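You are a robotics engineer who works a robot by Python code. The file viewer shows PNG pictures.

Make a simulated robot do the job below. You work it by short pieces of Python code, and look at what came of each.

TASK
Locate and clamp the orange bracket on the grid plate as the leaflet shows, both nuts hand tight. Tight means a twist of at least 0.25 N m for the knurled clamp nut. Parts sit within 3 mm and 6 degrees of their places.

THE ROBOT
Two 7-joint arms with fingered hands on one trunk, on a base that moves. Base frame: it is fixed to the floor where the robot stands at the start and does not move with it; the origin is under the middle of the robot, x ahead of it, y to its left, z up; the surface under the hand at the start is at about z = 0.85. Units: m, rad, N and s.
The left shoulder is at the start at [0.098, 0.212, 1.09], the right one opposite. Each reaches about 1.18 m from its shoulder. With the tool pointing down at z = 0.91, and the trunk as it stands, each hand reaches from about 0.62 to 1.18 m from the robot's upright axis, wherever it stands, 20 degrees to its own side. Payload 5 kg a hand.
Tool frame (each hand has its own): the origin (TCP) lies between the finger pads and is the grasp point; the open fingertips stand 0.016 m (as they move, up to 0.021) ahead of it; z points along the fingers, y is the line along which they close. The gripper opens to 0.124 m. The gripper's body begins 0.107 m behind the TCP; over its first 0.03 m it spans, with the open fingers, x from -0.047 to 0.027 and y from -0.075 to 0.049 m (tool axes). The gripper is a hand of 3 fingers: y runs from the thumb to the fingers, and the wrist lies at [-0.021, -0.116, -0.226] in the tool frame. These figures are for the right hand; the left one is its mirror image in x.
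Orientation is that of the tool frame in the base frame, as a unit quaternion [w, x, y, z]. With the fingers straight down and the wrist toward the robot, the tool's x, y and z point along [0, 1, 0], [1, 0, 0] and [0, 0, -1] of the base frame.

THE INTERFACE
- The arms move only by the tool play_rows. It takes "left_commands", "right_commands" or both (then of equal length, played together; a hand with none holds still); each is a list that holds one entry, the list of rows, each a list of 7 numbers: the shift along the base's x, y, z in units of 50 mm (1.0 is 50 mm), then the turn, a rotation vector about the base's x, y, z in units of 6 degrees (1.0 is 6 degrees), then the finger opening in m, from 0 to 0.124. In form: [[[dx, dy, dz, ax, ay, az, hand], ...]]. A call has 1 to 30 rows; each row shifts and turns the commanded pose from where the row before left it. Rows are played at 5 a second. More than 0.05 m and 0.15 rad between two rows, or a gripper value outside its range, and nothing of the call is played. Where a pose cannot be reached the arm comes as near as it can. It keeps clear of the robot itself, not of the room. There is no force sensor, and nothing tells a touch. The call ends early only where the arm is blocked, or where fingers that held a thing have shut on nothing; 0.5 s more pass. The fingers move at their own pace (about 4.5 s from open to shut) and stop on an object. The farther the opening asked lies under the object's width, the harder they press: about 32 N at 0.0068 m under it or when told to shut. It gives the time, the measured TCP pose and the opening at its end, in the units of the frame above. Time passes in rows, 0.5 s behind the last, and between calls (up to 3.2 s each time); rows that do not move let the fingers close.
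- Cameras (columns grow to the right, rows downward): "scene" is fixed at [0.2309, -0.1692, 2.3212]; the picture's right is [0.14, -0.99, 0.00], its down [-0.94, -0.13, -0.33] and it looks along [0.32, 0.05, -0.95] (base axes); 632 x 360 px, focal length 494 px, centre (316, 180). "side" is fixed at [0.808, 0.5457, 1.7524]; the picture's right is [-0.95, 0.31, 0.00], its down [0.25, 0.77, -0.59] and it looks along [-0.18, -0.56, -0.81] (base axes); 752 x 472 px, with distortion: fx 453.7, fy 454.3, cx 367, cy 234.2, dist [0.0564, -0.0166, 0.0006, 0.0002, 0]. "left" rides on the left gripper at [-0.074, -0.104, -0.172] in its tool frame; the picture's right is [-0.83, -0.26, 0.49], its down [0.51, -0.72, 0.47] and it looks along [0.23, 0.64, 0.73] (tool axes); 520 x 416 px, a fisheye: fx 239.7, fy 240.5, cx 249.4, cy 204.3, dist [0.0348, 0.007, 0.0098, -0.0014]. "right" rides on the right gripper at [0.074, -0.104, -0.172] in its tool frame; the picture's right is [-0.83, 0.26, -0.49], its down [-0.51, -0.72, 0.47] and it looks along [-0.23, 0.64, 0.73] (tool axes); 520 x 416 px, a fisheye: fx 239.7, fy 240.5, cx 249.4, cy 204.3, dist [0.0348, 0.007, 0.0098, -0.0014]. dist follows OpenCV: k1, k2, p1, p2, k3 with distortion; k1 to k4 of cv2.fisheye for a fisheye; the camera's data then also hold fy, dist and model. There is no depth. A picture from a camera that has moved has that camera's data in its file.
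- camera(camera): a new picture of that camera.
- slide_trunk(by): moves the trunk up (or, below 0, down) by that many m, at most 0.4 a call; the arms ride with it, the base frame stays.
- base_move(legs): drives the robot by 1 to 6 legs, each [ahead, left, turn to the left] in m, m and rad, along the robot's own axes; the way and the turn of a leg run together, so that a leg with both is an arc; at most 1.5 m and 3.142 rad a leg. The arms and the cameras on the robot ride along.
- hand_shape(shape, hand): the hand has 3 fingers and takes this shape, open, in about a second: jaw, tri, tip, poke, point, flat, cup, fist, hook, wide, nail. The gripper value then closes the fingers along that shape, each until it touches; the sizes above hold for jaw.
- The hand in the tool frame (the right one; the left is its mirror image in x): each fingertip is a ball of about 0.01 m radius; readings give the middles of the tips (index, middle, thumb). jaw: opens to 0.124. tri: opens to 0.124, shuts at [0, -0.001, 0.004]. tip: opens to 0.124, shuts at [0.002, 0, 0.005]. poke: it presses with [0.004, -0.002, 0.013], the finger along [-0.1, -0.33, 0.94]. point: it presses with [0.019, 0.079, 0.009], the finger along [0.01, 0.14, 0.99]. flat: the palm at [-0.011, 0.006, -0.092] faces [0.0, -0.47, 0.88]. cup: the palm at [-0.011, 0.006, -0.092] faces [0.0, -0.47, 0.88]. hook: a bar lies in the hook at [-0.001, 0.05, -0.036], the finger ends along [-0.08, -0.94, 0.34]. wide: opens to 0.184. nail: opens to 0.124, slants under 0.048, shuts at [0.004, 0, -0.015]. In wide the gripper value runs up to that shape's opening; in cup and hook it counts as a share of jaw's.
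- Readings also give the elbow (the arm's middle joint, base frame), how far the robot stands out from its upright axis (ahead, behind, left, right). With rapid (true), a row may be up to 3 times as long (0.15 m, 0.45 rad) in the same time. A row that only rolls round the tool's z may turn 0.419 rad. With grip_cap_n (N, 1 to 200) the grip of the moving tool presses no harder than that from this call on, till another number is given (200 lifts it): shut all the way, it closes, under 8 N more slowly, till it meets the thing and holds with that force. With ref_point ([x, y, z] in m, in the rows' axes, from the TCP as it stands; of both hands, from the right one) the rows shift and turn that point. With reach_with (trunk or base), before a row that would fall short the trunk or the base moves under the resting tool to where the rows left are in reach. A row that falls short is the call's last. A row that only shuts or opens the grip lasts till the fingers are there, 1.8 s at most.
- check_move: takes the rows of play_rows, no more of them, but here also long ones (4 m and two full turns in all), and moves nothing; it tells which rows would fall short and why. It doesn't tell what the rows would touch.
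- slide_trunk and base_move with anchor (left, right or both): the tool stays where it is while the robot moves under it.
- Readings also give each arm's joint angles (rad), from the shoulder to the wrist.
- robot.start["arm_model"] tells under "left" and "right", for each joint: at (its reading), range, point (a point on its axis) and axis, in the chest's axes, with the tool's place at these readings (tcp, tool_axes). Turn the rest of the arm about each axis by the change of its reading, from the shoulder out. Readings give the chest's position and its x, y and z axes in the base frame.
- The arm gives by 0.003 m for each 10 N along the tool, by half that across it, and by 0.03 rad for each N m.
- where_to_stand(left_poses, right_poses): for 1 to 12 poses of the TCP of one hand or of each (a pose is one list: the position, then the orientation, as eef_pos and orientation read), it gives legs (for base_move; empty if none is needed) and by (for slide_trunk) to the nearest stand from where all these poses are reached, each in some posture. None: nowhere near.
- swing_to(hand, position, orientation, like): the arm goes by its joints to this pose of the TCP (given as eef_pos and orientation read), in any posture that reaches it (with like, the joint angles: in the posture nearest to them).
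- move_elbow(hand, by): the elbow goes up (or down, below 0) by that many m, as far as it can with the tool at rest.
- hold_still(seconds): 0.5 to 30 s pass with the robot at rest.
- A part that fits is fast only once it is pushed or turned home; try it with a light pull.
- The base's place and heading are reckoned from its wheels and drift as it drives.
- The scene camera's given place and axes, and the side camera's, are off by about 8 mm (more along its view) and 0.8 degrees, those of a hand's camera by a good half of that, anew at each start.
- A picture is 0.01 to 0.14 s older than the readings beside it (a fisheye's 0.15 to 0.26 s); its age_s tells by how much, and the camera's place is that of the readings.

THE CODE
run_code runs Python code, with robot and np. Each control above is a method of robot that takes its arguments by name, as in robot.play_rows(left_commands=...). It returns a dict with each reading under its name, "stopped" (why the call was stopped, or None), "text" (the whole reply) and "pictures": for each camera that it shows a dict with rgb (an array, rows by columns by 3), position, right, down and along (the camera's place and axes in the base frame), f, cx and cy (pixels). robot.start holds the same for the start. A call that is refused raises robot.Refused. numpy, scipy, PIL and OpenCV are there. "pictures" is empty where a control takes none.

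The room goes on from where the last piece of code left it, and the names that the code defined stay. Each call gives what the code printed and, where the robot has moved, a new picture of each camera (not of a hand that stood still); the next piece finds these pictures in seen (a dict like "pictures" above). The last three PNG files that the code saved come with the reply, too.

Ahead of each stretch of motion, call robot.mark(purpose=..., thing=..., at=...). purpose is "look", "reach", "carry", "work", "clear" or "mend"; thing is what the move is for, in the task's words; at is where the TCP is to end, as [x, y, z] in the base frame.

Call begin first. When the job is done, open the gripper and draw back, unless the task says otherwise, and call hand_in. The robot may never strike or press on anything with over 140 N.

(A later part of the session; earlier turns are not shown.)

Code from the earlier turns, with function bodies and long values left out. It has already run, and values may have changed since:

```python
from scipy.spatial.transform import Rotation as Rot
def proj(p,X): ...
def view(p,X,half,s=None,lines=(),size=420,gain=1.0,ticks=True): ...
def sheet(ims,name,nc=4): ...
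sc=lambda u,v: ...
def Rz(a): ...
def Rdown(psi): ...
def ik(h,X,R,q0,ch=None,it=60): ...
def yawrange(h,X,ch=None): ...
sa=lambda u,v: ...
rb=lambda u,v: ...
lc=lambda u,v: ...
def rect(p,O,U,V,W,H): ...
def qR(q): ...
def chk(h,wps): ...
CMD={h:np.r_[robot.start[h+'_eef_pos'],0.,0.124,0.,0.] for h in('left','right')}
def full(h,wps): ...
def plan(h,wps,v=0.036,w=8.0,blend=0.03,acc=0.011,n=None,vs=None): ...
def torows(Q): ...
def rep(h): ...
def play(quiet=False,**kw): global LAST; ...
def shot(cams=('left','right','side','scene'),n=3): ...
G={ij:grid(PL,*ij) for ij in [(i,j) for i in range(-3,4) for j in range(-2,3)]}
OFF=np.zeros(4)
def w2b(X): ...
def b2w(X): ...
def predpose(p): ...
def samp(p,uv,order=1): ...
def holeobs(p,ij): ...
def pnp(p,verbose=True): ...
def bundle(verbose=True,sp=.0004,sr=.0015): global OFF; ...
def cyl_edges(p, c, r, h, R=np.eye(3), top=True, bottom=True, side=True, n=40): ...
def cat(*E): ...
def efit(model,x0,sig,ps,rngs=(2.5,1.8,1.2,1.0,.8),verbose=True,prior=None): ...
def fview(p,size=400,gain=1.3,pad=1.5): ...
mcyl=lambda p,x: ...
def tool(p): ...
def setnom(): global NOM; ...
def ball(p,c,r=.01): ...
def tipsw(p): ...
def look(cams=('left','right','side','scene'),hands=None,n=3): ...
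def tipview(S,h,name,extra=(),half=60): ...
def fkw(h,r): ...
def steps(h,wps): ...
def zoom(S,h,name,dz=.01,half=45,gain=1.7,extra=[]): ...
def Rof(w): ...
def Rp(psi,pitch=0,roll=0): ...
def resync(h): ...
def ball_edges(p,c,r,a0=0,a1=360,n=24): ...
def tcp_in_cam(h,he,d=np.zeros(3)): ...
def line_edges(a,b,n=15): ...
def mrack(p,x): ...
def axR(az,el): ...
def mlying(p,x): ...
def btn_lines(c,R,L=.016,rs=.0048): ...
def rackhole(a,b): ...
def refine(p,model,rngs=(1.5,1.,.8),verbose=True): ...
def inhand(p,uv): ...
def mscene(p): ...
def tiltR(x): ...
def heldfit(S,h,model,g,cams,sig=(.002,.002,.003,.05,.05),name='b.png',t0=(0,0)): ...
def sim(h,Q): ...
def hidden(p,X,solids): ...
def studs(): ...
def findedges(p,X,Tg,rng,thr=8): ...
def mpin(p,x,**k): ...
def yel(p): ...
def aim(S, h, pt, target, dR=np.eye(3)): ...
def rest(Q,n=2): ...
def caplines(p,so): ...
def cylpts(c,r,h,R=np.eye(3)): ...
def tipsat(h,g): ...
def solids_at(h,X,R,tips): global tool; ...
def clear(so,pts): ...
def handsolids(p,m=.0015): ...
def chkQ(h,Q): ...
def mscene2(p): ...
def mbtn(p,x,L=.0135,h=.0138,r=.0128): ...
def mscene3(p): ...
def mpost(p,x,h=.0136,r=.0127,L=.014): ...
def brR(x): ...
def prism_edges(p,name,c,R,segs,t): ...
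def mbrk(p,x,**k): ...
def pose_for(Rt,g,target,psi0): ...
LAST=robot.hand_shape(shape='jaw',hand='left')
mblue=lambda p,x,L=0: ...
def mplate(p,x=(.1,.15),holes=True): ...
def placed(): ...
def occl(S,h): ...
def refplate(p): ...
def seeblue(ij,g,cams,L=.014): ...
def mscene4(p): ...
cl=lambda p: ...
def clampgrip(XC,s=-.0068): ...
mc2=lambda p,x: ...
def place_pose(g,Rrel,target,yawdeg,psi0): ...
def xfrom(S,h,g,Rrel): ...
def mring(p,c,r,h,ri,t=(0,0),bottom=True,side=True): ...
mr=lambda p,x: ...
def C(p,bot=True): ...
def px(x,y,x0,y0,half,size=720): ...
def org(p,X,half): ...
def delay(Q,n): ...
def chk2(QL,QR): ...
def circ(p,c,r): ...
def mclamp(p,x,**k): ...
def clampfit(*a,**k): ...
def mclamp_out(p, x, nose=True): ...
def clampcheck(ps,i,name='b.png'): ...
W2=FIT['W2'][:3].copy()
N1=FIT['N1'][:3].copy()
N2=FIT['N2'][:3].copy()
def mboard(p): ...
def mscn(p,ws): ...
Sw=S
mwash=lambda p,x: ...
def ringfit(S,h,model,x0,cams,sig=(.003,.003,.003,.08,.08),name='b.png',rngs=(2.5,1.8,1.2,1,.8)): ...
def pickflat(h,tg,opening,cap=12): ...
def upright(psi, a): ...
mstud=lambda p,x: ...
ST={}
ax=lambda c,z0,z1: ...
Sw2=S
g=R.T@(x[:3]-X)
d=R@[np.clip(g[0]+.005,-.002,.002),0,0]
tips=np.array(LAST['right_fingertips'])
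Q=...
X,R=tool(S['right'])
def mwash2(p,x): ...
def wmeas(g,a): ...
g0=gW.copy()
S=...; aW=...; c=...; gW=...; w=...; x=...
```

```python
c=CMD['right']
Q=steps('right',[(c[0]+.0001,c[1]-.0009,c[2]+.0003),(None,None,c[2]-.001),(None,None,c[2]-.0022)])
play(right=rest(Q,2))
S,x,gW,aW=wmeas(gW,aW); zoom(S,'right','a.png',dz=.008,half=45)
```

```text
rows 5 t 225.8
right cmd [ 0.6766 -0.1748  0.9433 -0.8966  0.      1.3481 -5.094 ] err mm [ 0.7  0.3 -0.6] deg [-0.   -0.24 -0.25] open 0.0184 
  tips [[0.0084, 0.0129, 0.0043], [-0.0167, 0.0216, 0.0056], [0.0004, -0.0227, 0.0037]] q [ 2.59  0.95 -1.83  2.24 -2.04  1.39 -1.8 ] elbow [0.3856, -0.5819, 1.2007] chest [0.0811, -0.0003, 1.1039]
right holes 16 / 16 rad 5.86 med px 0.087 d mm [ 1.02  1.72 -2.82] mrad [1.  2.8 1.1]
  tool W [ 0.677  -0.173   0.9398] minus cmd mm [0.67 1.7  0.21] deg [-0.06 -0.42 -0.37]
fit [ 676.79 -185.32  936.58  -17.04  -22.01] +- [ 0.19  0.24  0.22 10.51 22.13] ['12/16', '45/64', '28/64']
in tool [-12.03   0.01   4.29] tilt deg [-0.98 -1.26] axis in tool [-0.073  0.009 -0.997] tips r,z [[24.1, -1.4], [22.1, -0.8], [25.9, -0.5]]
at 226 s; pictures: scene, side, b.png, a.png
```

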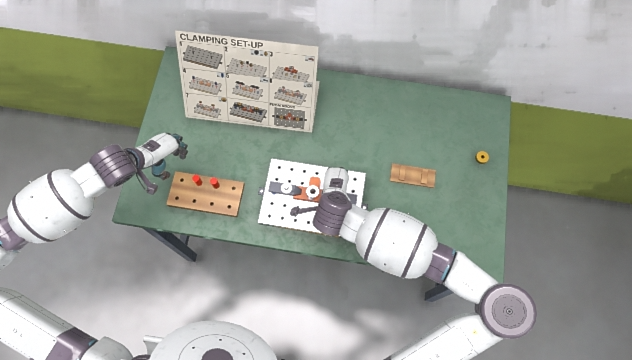

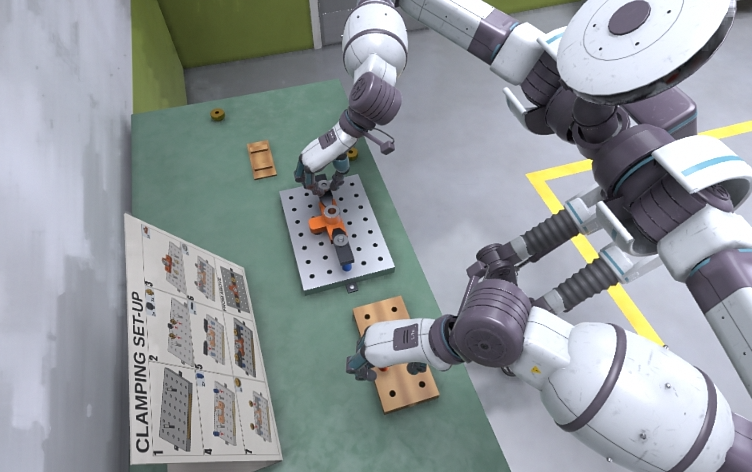

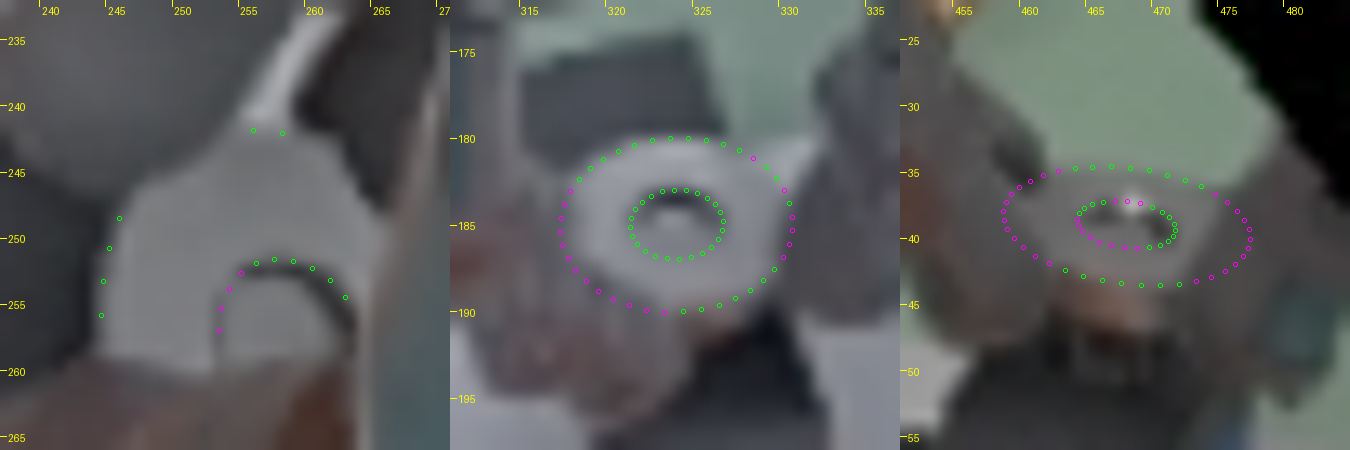

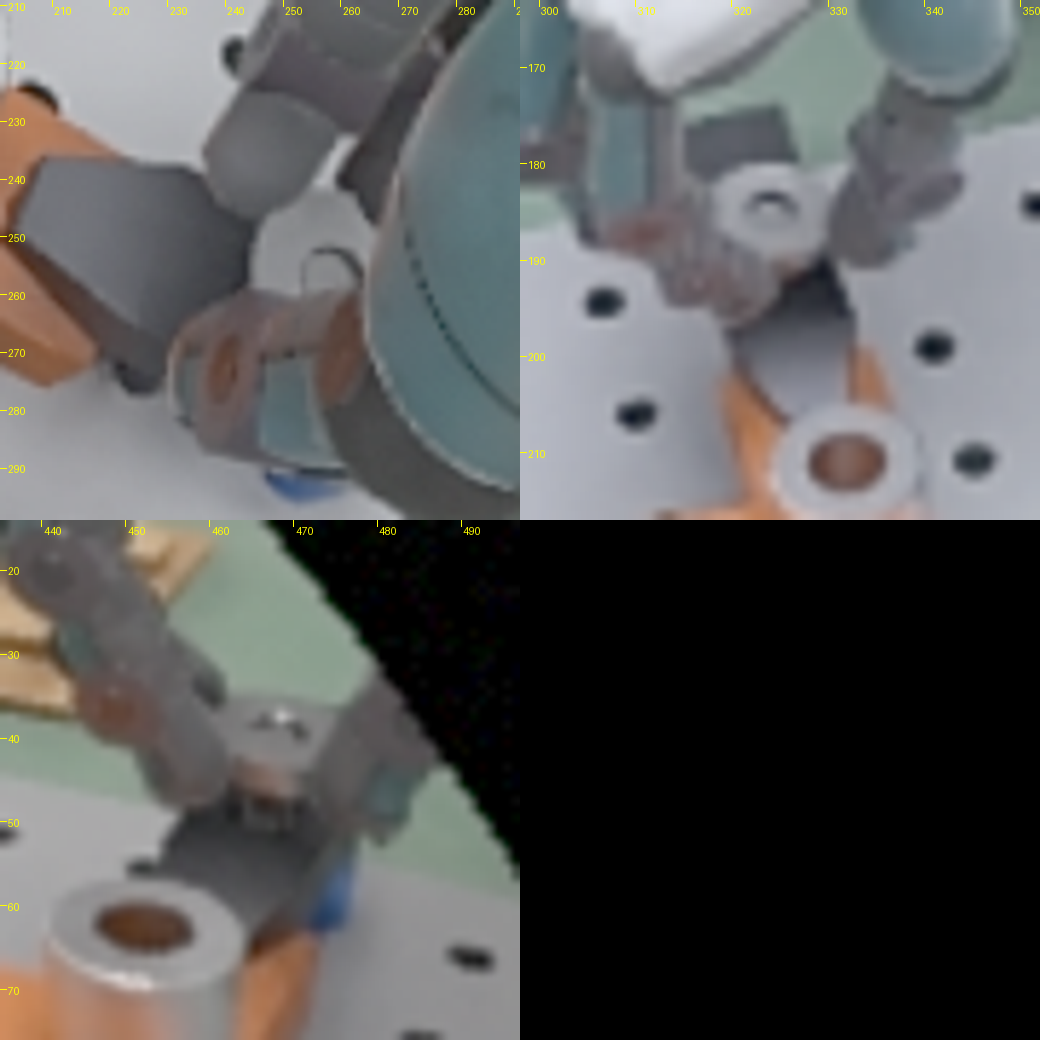

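```python
c=CMD['right']
play(right=steps('right',[(c[0]+.0006,None,c[2]-.0017),(None,None,c[2]-.0034)]),quiet=True)
robot.mark(purpose='clear',thing='second washer',at=[0.677,-0.175,0.98])
play(right=steps('right',[(None,None,None,None,0.044)]),quiet=True)
S=look(hands=['right']); zoom(S,'right','b.png',dz=.008,half=45)
gN=np.array([-.005,.001,-.0015])
w=pose_for(Rp(10,2.0),gN,N1,10); w[0]-=.0008; w[1]-=.001; print(w); tgN=np.array(w[:3],float)
robot.mark(purpose='reach',thing='knurled nut',at=tgN.tolist())
Q=plan('right',[(None,None,0.98),(w[0]+.008,w[1]+.012,0.962,9,0.054,2,0),(w[0],w[1],0.90,10)],blend=[(.02,.05),(.06,.04)])
if chkQ('right',Q):
    play(right=rest(Q,2))
    S=look(); occl(S,'right'); zoom(S,'right','a.png',dz=.02,half=60)
sheet([view(Sw2['right'],N2-[0,0,.008],22,size=600,gain=1.8),view(Sw['right'],N1-[0,0,.008],22,size=600,gain=1.8)],'c.png')
```

```text
right holes 16 / 16 rad 5.85 med px 0.067 d mm [ 0.1   1.61 -2.92] mrad [0.9 1.3 1.6]
  tool W [ 0.6772 -0.173   0.9361] minus cmd mm [ 0.33  1.65 -0.04] deg [-0.06 -0.39 -0.4 ]
[np.float64(0.5636324675172939), np.float64(-0.33964565000299707), np.float64(0.8702985793026262), np.float64(10.0), None, np.float64(1.99999999999999), np.float64(0.0)]
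every row is in reach
right fingertips at the last pose, as now bent (base frame): [[0.594, -0.326, 0.895], [0.599, -0.35, 0.896], [0.532, -0.345, 0.894]]
rows 15 t 231.2
right cmd [ 0.5636 -0.3396  0.9    10.      0.054   2.      0.    ] err mm [-0.  -1.  -0.5] deg [-0.05 -0.36 -0.67] open 0.0529 
  tips [[0.0096, 0.0358, 0.0045], [-0.0159, 0.037, 0.0046], [0.0002, -0.0381, 0.0042]] q [ 2.46  1.58 -1.75  2.44 -1.98  1.11 -2.35] elbow [0.1286, -0.6884, 1.0917] chest [0.0812, 0.0003, 1.1034]
left holes 19 / 19 rad 5.27 med px 0.041 d mm [ 0.2  -0.14 -0.75] mrad [ 0.1 -1.2 -1.2]
  tool W [0.68   0.2996 0.9949] minus cmd mm [ 0.48 -0.55 -1.4 ] deg [-0.05 -0.12  0.18]
right holes 14 / 14 rad 5.68 med px 0.049 d mm [ 1.6   1.27 -1.09] mrad [3.  1.2 1.2]
  tool W [ 0.5641 -0.3394  0.8969] minus cmd mm [0.78 0.06 0.64] deg [-0.13 -0.56 -0.55]
at 231 s; pictures: scene, right, side, b.png, a.png, c.png
```

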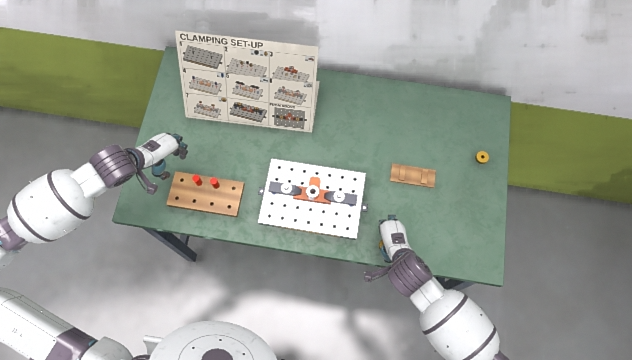

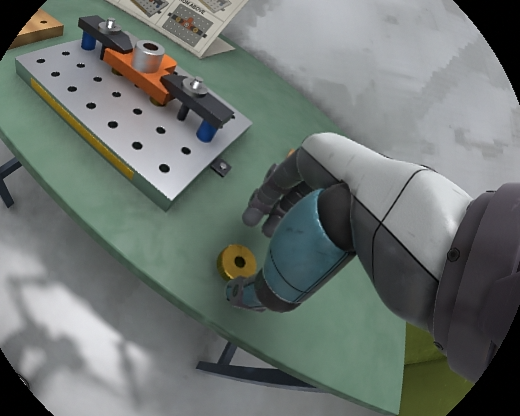

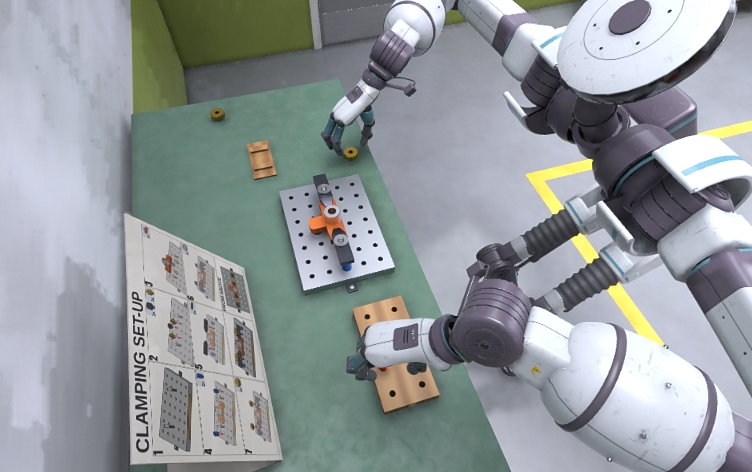

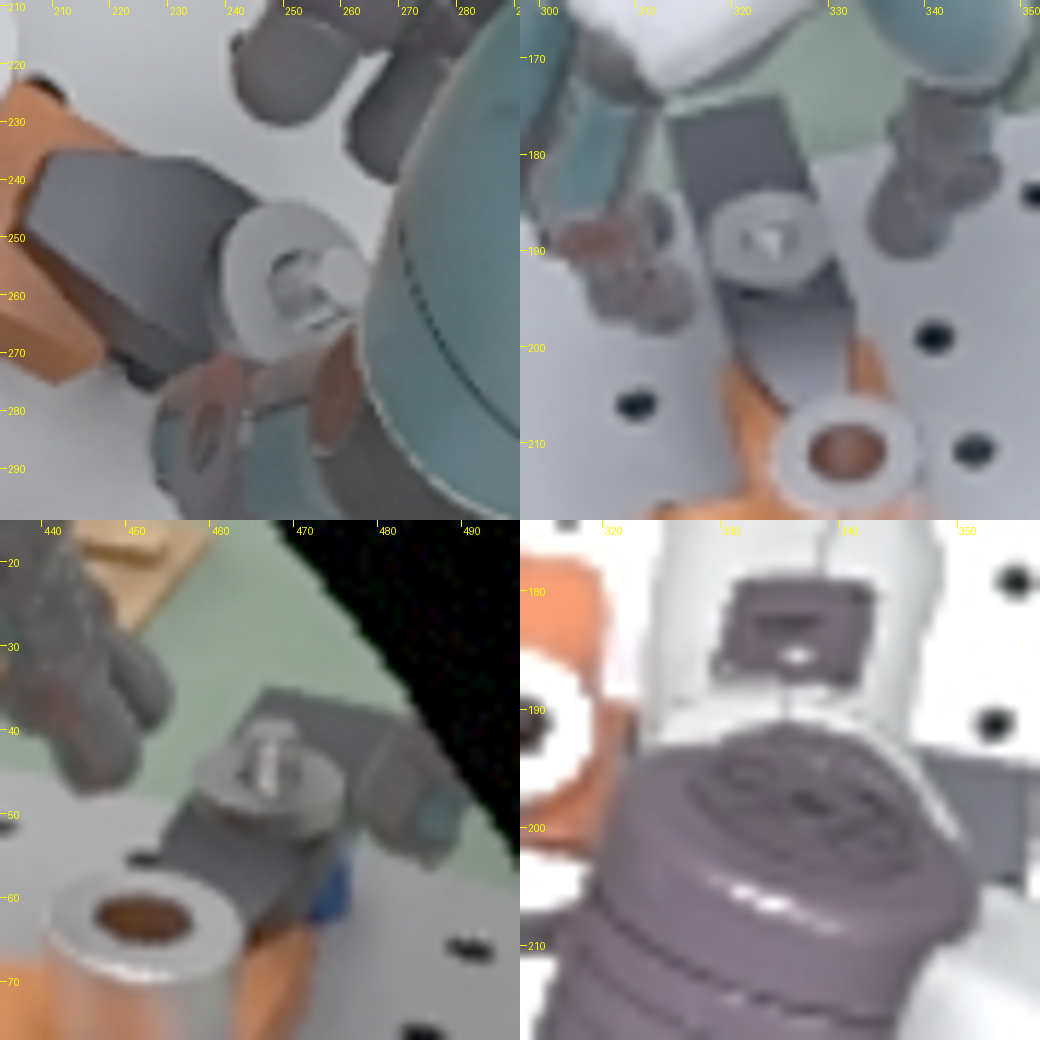

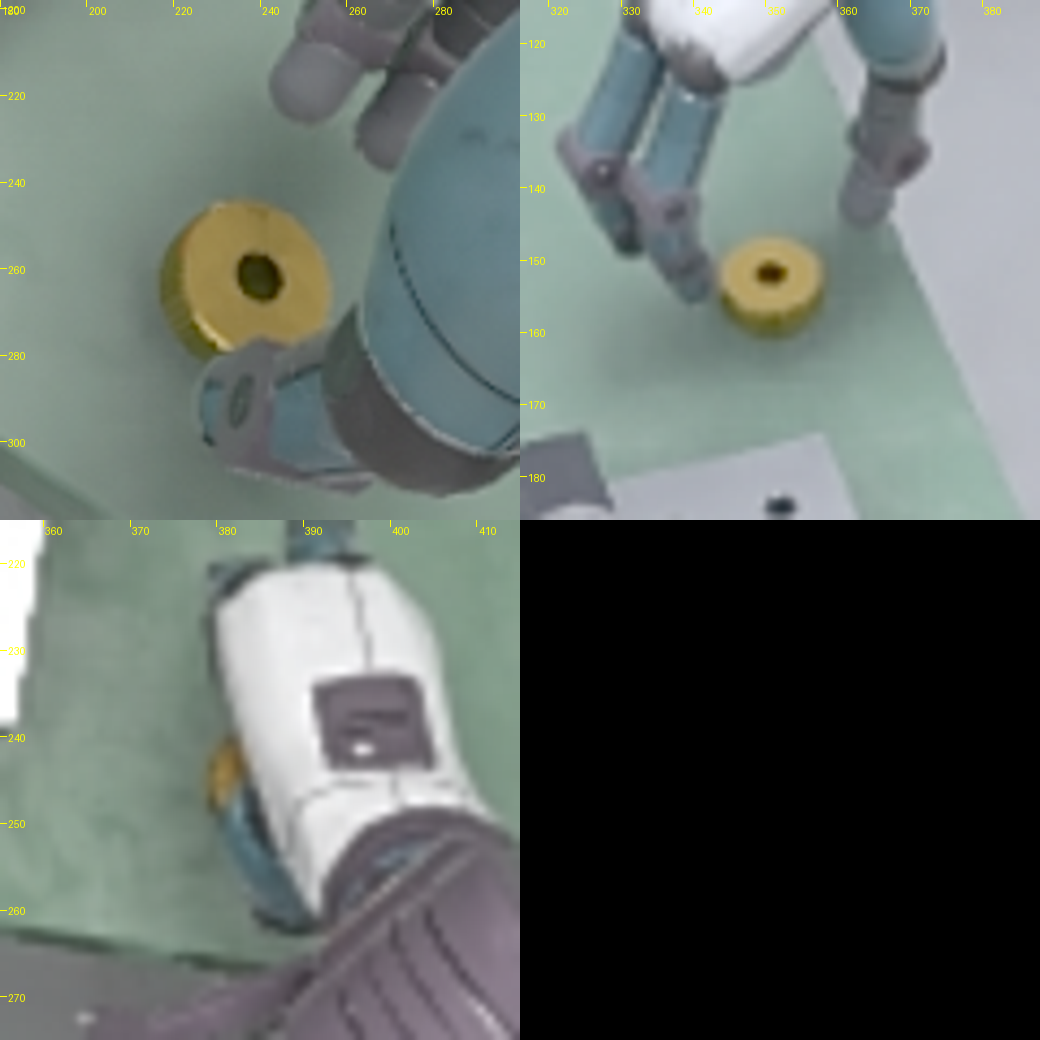

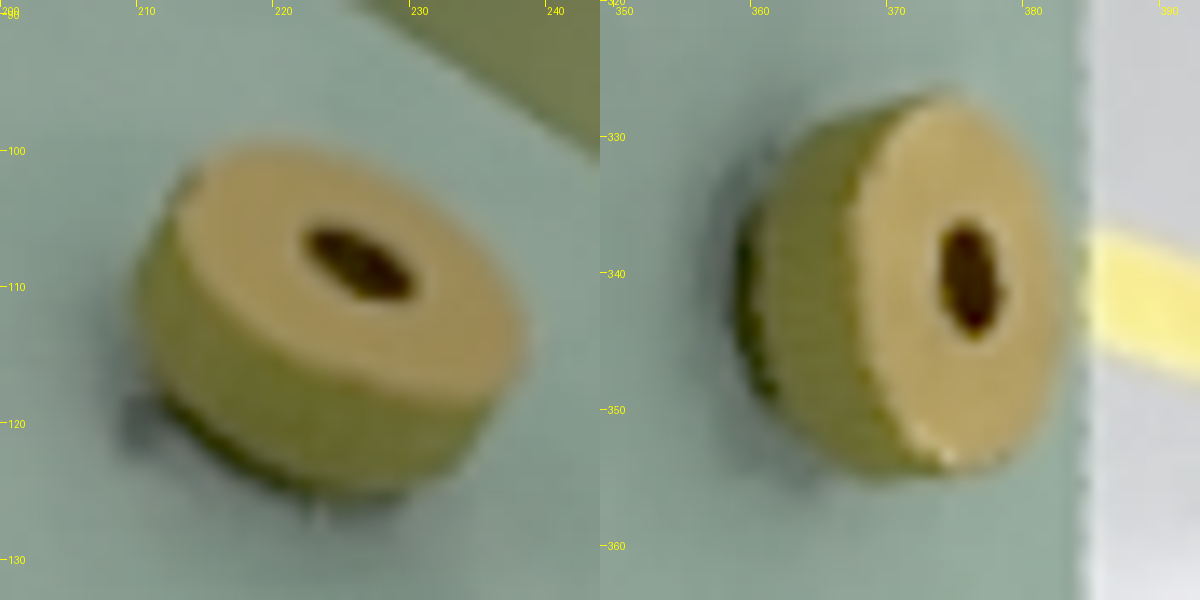

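```python
Sn=S
for i in(2,-2):
    clampcheck([cl(S[c]) for c in('right','side','left','scene')],i,None)
    print('washer',efit(mwash,[*G[(i,0)][:2],.924,0,0],[.002,.002,.002,.03,.03],[cl(S[c]) for c in('right','side','left')],verbose=False).round(4))
mnut=lambda p,x:mring(p,x[:3],.0193,.013,.0061,x[3:5],bottom=False,side=False)
x=ringfit(S,'right',mnut,[*N1,0,0],['right','side'],sig=(.003,.003,.003,1e-3,1e-3)); xN=x.copy()
X,R=tool(S['right']); Xt=x[:3]-R@np.array([-.0045,.001,-.0015]); tg=CMD['right'][:3]+Xt-X; print(tg,Xt)
```

```text
fit [  680.23   -25.74   918.17 -1583.44    -0.1      0.11] +- [0.14 0.16 0.11 4.26 0.98 0.99] ['36/45', '39/45', '37/45', '37/45']
clamp 2 off mm [ 0.08 -0.4 ] yaw off 0.13
washer [ 0.6805 -0.0259  0.924  -0.016  -0.0023]
fit [ 678.29 -185.81  918.05 1559.02    0.06    0.14] +- [0.14 0.14 0.1  4.27 0.98 0.99] ['35/45', '41/45', '38/45', '37/45']
clamp -2 off mm [ 0.54 -0.48] yaw off 0.18
washer [ 0.6782 -0.1848  0.9241 -0.0087 -0.0033]
fit [ 565.81 -343.74  868.01   -0.07    0.03] +- [0.17 0.14 0.26 1.   1.  ] ['41/64', '58/64']
in tool [-4.42 -0.28 28.91] tilt deg [-0.  0.] axis in tool [-0.004  0.044 -0.999] tips r,z [[37.7, 25.9], [37.9, 26.0], [39.2, 23.0]]
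[ 0.5637 -0.3397  0.8696] [ 0.5642 -0.3395  0.8665]
at 231 s; pictures: b.png
```

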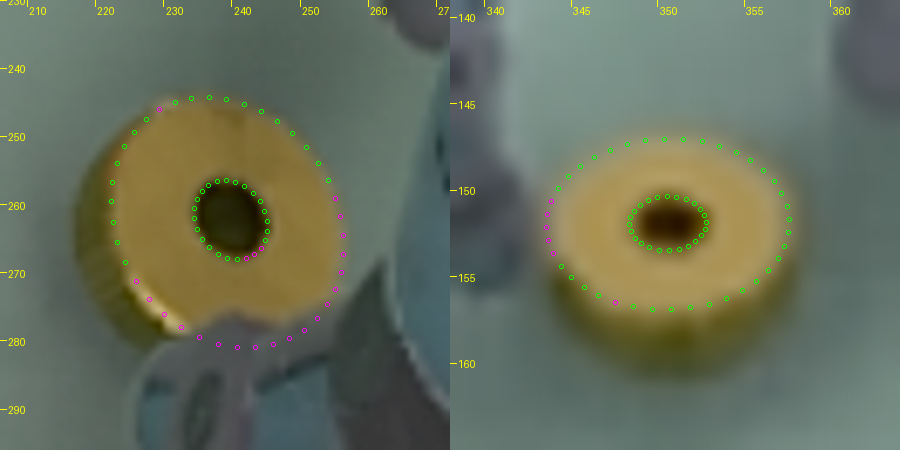

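```python
robot.mark(purpose='reach',thing='knurled nut',at=tg.tolist())
Q=plan('right',[(tg[0],tg[1],tg[2]+.008,None,.05,0.7),(None,None,tg[2]+.0003)],vs=[.014,.006],blend=.002); Qc=Q[-1].copy(); Qc[4]=0
play(right=rest(np.vstack([rest(Q,1),Qc]),2),grip_cap_n=14)
S=look(hands=['right']); occl(S,'right'); zoom(S,'right','a.png',dz=.008,half=50)
x=ringfit(S,'right',mnut,xN,['right','side'],sig=(.003,.003,.003,.02,.02))
```

```text
rows 8 t 234.1
right cmd [ 0.5637 -0.3397  0.8699 10.      0.      0.7     0.    ] err mm [ 2.6  0.7 -0.6] deg [-0.18 -0.45 -0.35] open 0.0315 
  tips [[0.0082, 0.0253, 0.0045], [-0.0151, 0.0263, 0.0049], [0.0005, -0.0269, 0.0043]] q [ 2.4   1.57 -1.78  2.43 -2.03  1.08 -2.34] elbow [0.1326, -0.69, 1.0929] chest [0.0813, 0.0003, 1.1034]
right holes 14 / 14 rad 5.7 med px 0.046 d mm [ 0.68  1.24 -1.03] mrad [2.4 2.  1.5]
  tool W [ 0.5646 -0.3386  0.8664] minus cmd mm [1.24 0.89 0.26] deg [-0.09 -0.57 -0.33]
fit [ 567.76 -343.87  868.27    1.32   -0.06] +- [ 0.2   0.16  0.27 13.58 10.78] ['24/64', '52/64']
in tool [-5.7   2.25 -1.82] tilt deg [ 0.08 -0.  ] axis in tool [-0.005  0.022 -1.   ] tips r,z [[27.0, -5.9], [26.0, -6.2], [29.7, -6.8]]
at 234 s; pictures: scene, right, side, a.png, b.png
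```

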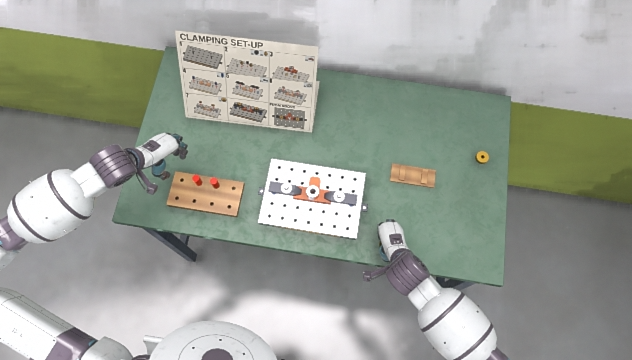

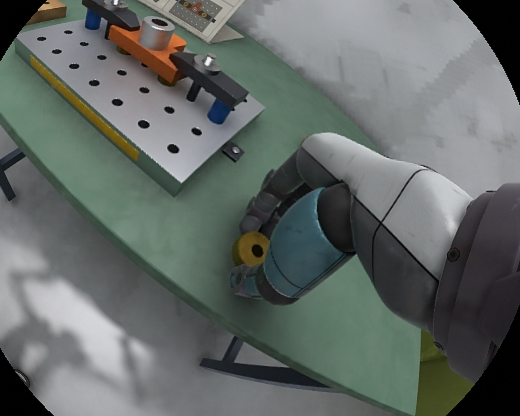

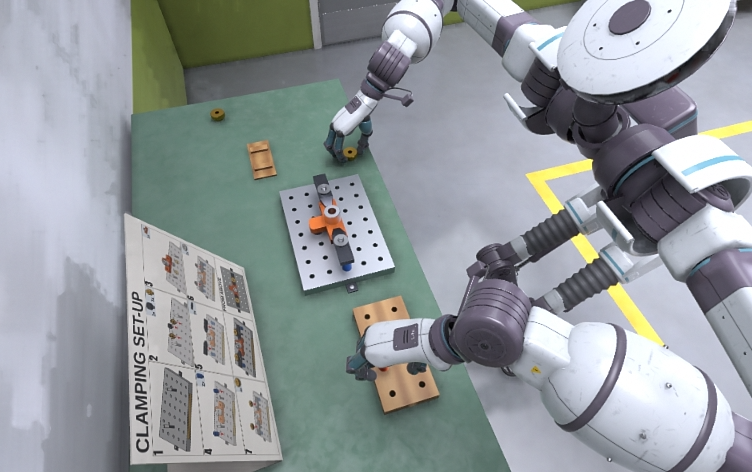

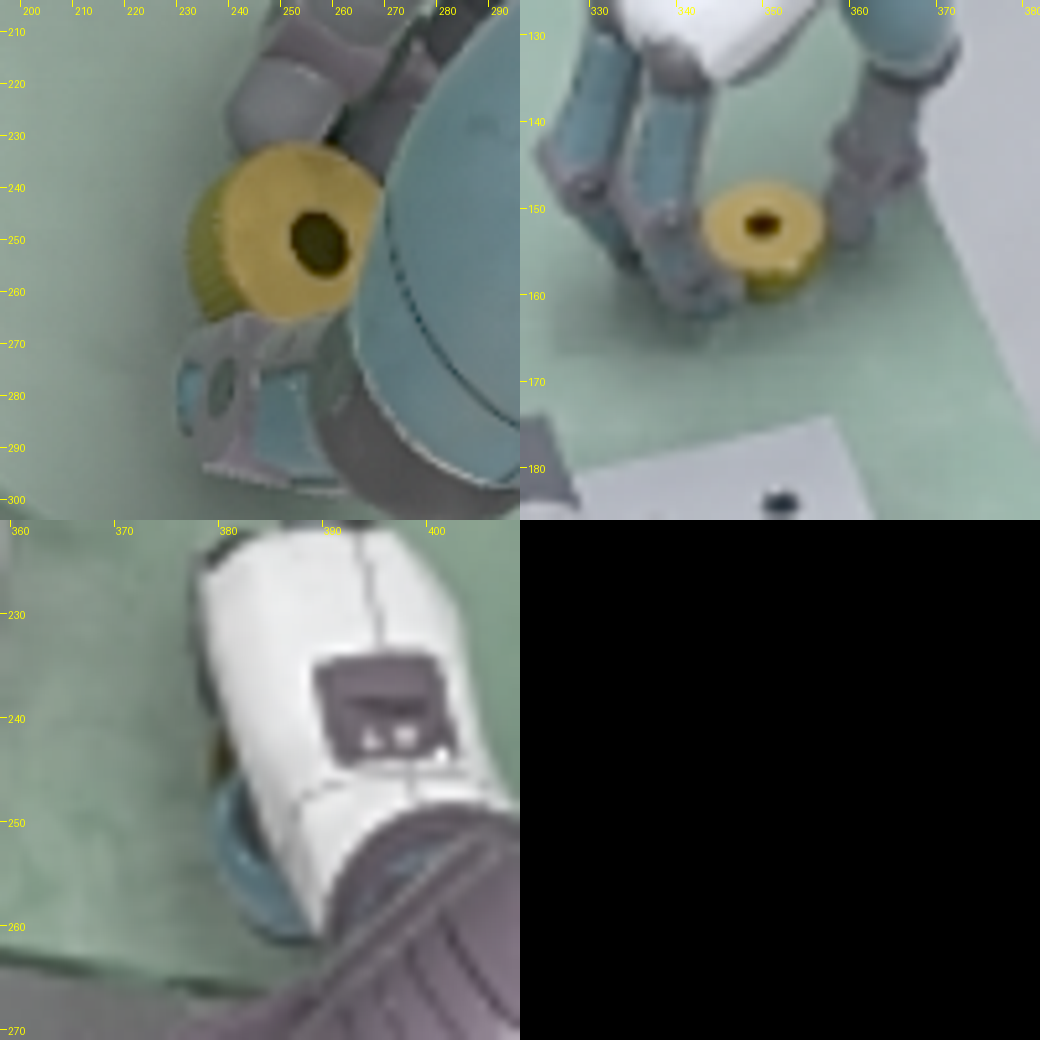

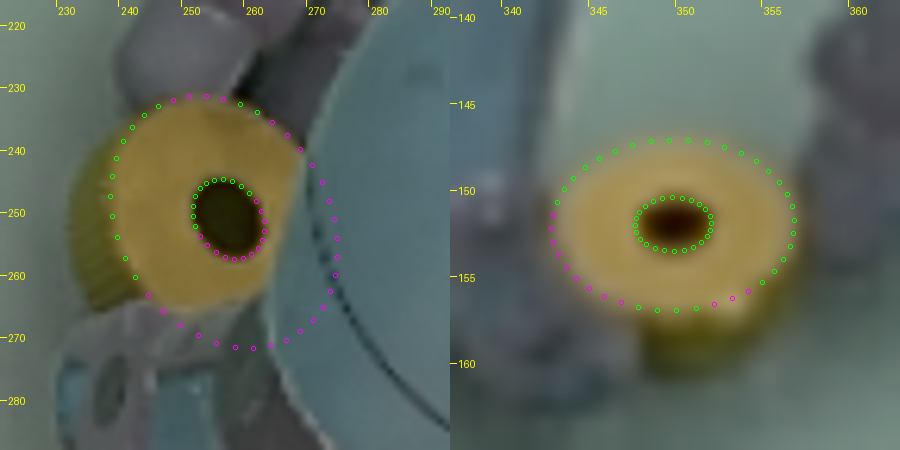

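```python
X,R=tool(S['right']); gN=R.T@(x[:3]-X); aN=R.T@[0,0,1.]; Sn1=S
def mnut2(p,x):
    X_,T_=mnut(p,x)
    if p['cam']!='right': return X_,T_
    if 'keepn' not in p:
        uv=proj(p,X_); p['keepn']=(uv[:,0]<268-(uv[:,1]-242)*.33)&(uv[:,1]<261); p['occ']=[]
    return X_[p['keepn']],T_[p['keepn']]
def nmeas(g,a,cams=('right','side','left'),tsig=.04,name='b.png'):
    S=look(hands=['right']); occl(S,'right'); X,R=tool(S['right']); v=R@a
    x=ringfit(S,'right',mnut2,[*(X+R@g),-v[1],v[0]],cams,sig=(.003,.003,.003,tsig,tsig),name=name); return S,x,R.T@(x[:3]-X),R.T@tiltR(x[3:5])[:,2]
SXY={i:ST[i][:2]*.5+G[(i,0)][:2]*.5 for i in(2,-2)}
w=aim(S,'right',x[:3],[*SXY[-2],0.9595],Rz(20)); print(w)
robot.mark(purpose='carry',thing='knurled nut',at=[float(w[0]),float(w[1]),0.956])
Q=plan('right',[(0.570,-0.33,0.96,11),(w[0]-.01,w[1]-.014,0.984,29),w],v=.032,acc=.008,blend=[(.05,.05),(.05,.022)])
def turnQ(c,g,dpsi,dz=0,step=8.3,ramp=3):
    # turn about the vertical through the tool-frame point g, from command c
    n=int(np.ceil(abs(dpsi)/step))+(ramp if abs(dpsi)>3*step else 0); v=np.minimum(1,np.minimum(np.arange(1,n+1),np.arange(n,0,-1))/(ramp+1)) if abs(dpsi)>3*step else np.ones(n)
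    s=np.r_[0,np.cumsum(v)]/v.sum(); P=c[:3]+Rof(c)@g; Q=np.tile(c,(n+1,1)); Q[:,3]+=s*dpsi
    for q,t in zip(Q,s): q[:3]=P+[0,0,dz*t]-Rof(q)@g
    return Q
ok=chkQ('right',Q)
T=turnQ(Q[-1],gN,-340,-.01,step=20,ramp=0); r=robot.check_move(right_commands=[torows(np.vstack([Q[[0,5,10]],T]))]); print(r['text'])
if ok:
    play(right=rest(Q,2)); print(LAST["right joints allow a turn about the tool's z of"])
    S,x,gN,aN=nmeas(gN,aN); zoom(S,'right','a.png',dz=.012,half=50); print(SXY[-2])
```

```text
[np.float64(0.6721219721912021), np.float64(-0.18225032345728398), np.float64(0.961093725564654), np.float64(29.999999999999996), None, np.float64(0.7000000000000074), np.float64(0.0)]
every row is in reach
right fingertips at the last pose, as now bent (base frame): [[0.691, -0.163, 0.956], [0.703, -0.183, 0.956], [0.649, -0.196, 0.956]]
right hand would fall short: row 20 (row 20: joint 1, 7 at its end (1 is at the shoulder); short by 0.001 m and 0.087 rad; another posture of the arm reaches the last pose; with reach_with the robot looks for a place from which the rows are in reach)
right fingertips at the last pose, as now bent (base frame): [[0.682, -0.16, 0.946], [0.701, -0.174, 0.946], [0.655, -0.205, 0.946]]
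rows 16 t 237.4
right cmd [ 0.6721 -0.1823  0.9611 30.      0.      0.7     0.    ] err mm [ 0.5 -0.5 -0.4] deg [-0.04 -0.23 -0.1 ] open 0.0309 
  tips [[0.0082, 0.0253, 0.0045], [-0.016, 0.025, 0.0049], [-0.0003, -0.0265, 0.0033]] q [ 2.52  1.11 -1.73  2.17 -1.75  1.04 -2.52] elbow [0.3288, -0.6243, 1.1622] chest [0.0827, -0.0012, 1.1015]
[5.76, -0.175]
right holes 15 / 15 rad 5.76 med px 0.094 d mm [ 1.61  2.77 -1.77] mrad [-1.3  0.7  1. ]
  tool W [ 0.6725 -0.181   0.9572] minus cmd mm [ 0.75  1.06 -0.18] deg [ 0.04 -0.41 -0.21]
fit [ 677.58 -185.16  959.26    3.21   11.14] +- [0.13 0.09 0.12 9.54 9.25] ['40/43', '32/64', '38/64']
in tool [-6.12  2.38 -2.03] tilt deg [0.18 0.64] axis in tool [-0.011  0.027 -1.   ] tips r,z [[27.1, -6.1], [24.9, -6.2], [29.3, -6.2]]
[ 0.6778 -0.1851]
at 237 s; pictures: scene, right, side, b.png, a.png
```

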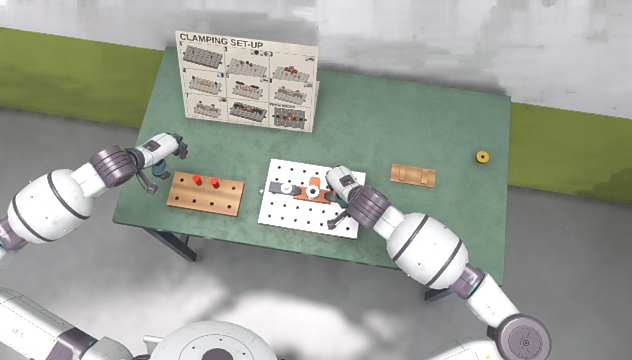

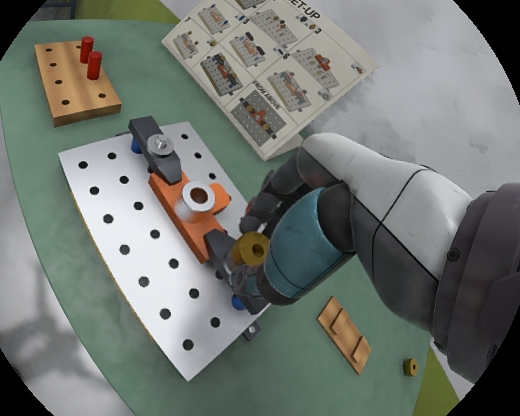

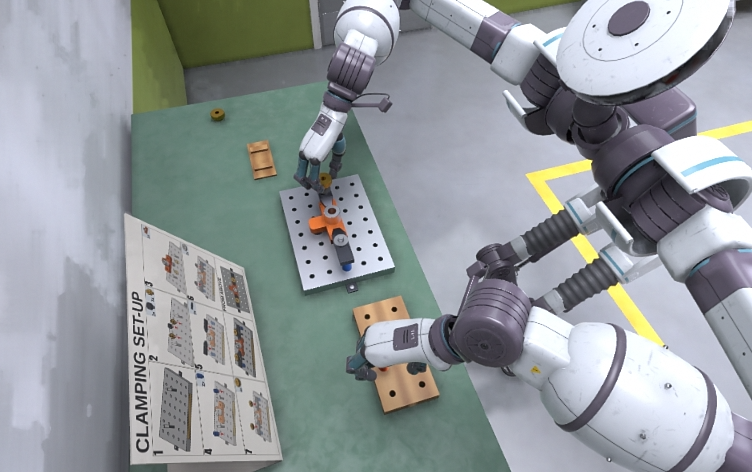

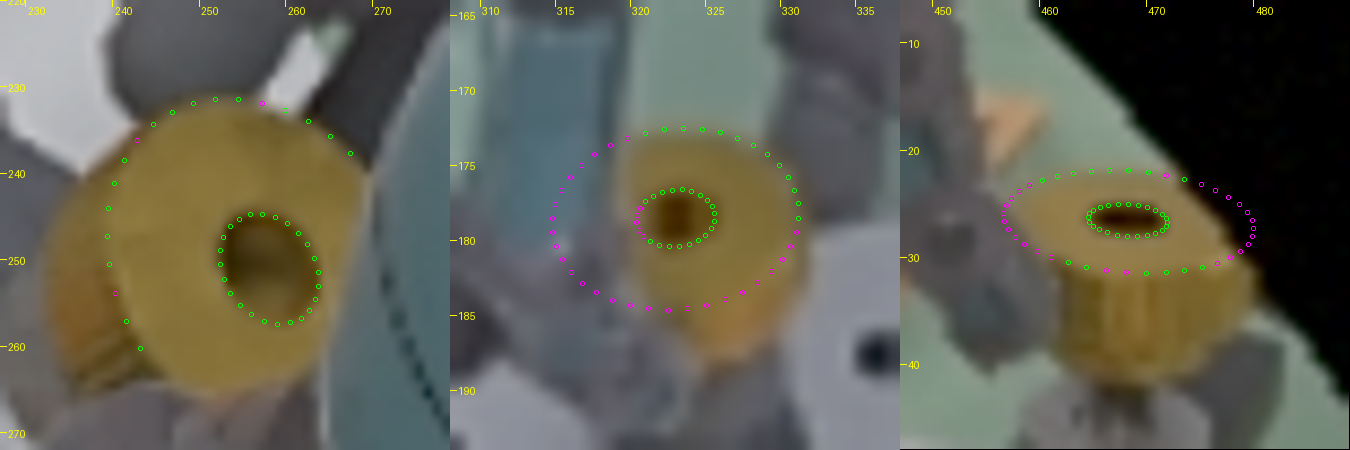

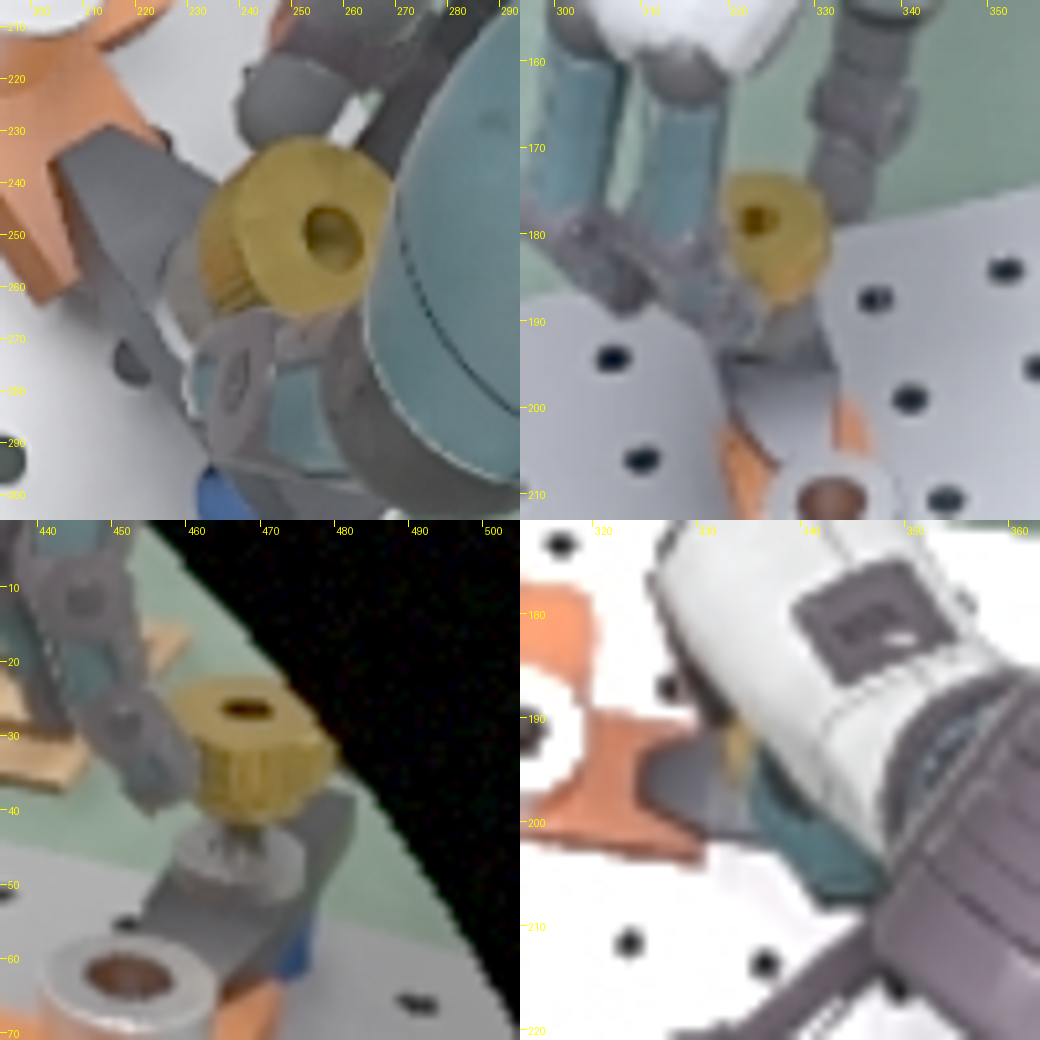

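```python
NL=[]
def nrep(S,x):
    c=S['right']['cmd']; X,R=tool(S['right']); e=(w2b(X)-c[:3])*1e3; rv=np.degrees(Rot.from_matrix(Rz(np.degrees(OFF[3]))@R@Rof(c).T).as_rotvec())
    rr=np.degrees(Rot.from_matrix(qR(LAST['right_orientation'])@Rof(c).T).as_rotvec())
    NL.append(np.r_[LAST['t'],c[3],c[2]*1e3,x[2]*1e3,e,rv[2],rr[2]]); print('t,psi,cmdz,nut top,err xyz,yaw err vis,read'); print(np.array(NL[-8:]).round(2))
nrep(S,x)
w=aim(S,'right',x[:3]-.018*tiltR(x[3:5])[:,2],[*SXY[-2],0.9565-.018],tiltR(-.7*x[3:5])); print(w)
play(right=rest(steps('right',[w,(None,None,w[2]-.0022),(None,None,w[2]-.004)]),2))
S,x,gN,aN=nmeas(gN,aN); zoom(S,'right','a.png',dz=.012,half=50); nrep(S,x)
```

```text
t,psi,cmdz,nut top,err xyz,yaw err vis,read
[[237.4   30.   961.09 959.26   0.75   1.06  -0.18  -0.21  -0.1 ]]
[np.float64(0.6723943892534605), np.float64(-0.18217878175580013), np.float64(0.9582814220013589), np.float64(30.00503564017205), None, np.float64(1.0224765648582108), np.float64(-0.3350174228869721)]
rows 5 t 238.7
right cmd [ 0.6724 -0.1822  0.9543 30.005   0.      1.0225 -0.335 ] err mm [ 0.9  0.5 -2.6] deg [ 0.16 -0.36 -0.16] open 0.031 
  tips [[0.0076, 0.0244, 0.0053], [-0.0144, 0.0254, 0.0047], [0.0008, -0.0255, 0.0031]] q [ 2.52  1.12 -1.74  2.18 -1.77  1.02 -2.51] elbow [0.3291, -0.6249, 1.1585] chest [0.082, -0.0006, 1.102]
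right holes 15 / 15 rad 5.77 med px 0.088 d mm [-0.28  1.25 -2.34] mrad [0.7 1.  0.2]
  tool W [ 0.6732 -0.1813  0.9498] minus cmd mm [ 1.16  0.74 -0.71] deg [ 0.34 -0.47 -0.22]
fit [ 677.92 -185.62  951.87   28.88    2.33] +- [0.12 0.13 0.12 8.82 7.38] ['40/43', '40/64', '45/64']
in tool [-6.13  1.98 -1.97] tilt deg [1.65 0.13] axis in tool [-0.031  0.016 -0.999] tips r,z [[26.3, -7.3], [25.0, -6.0], [28.2, -5.7]]
t,psi,cmdz,nut top,err xyz,yaw err vis,read
[[237.4   30.   961.09 959.26   0.75   1.06  -0.18  -0.21  -0.1 ]
 [238.7   30.01 954.28 951.87   1.16   0.74  -0.71  -0.22  -0.16]]
at 239 s; pictures: scene, right, side, b.png, a.png
```

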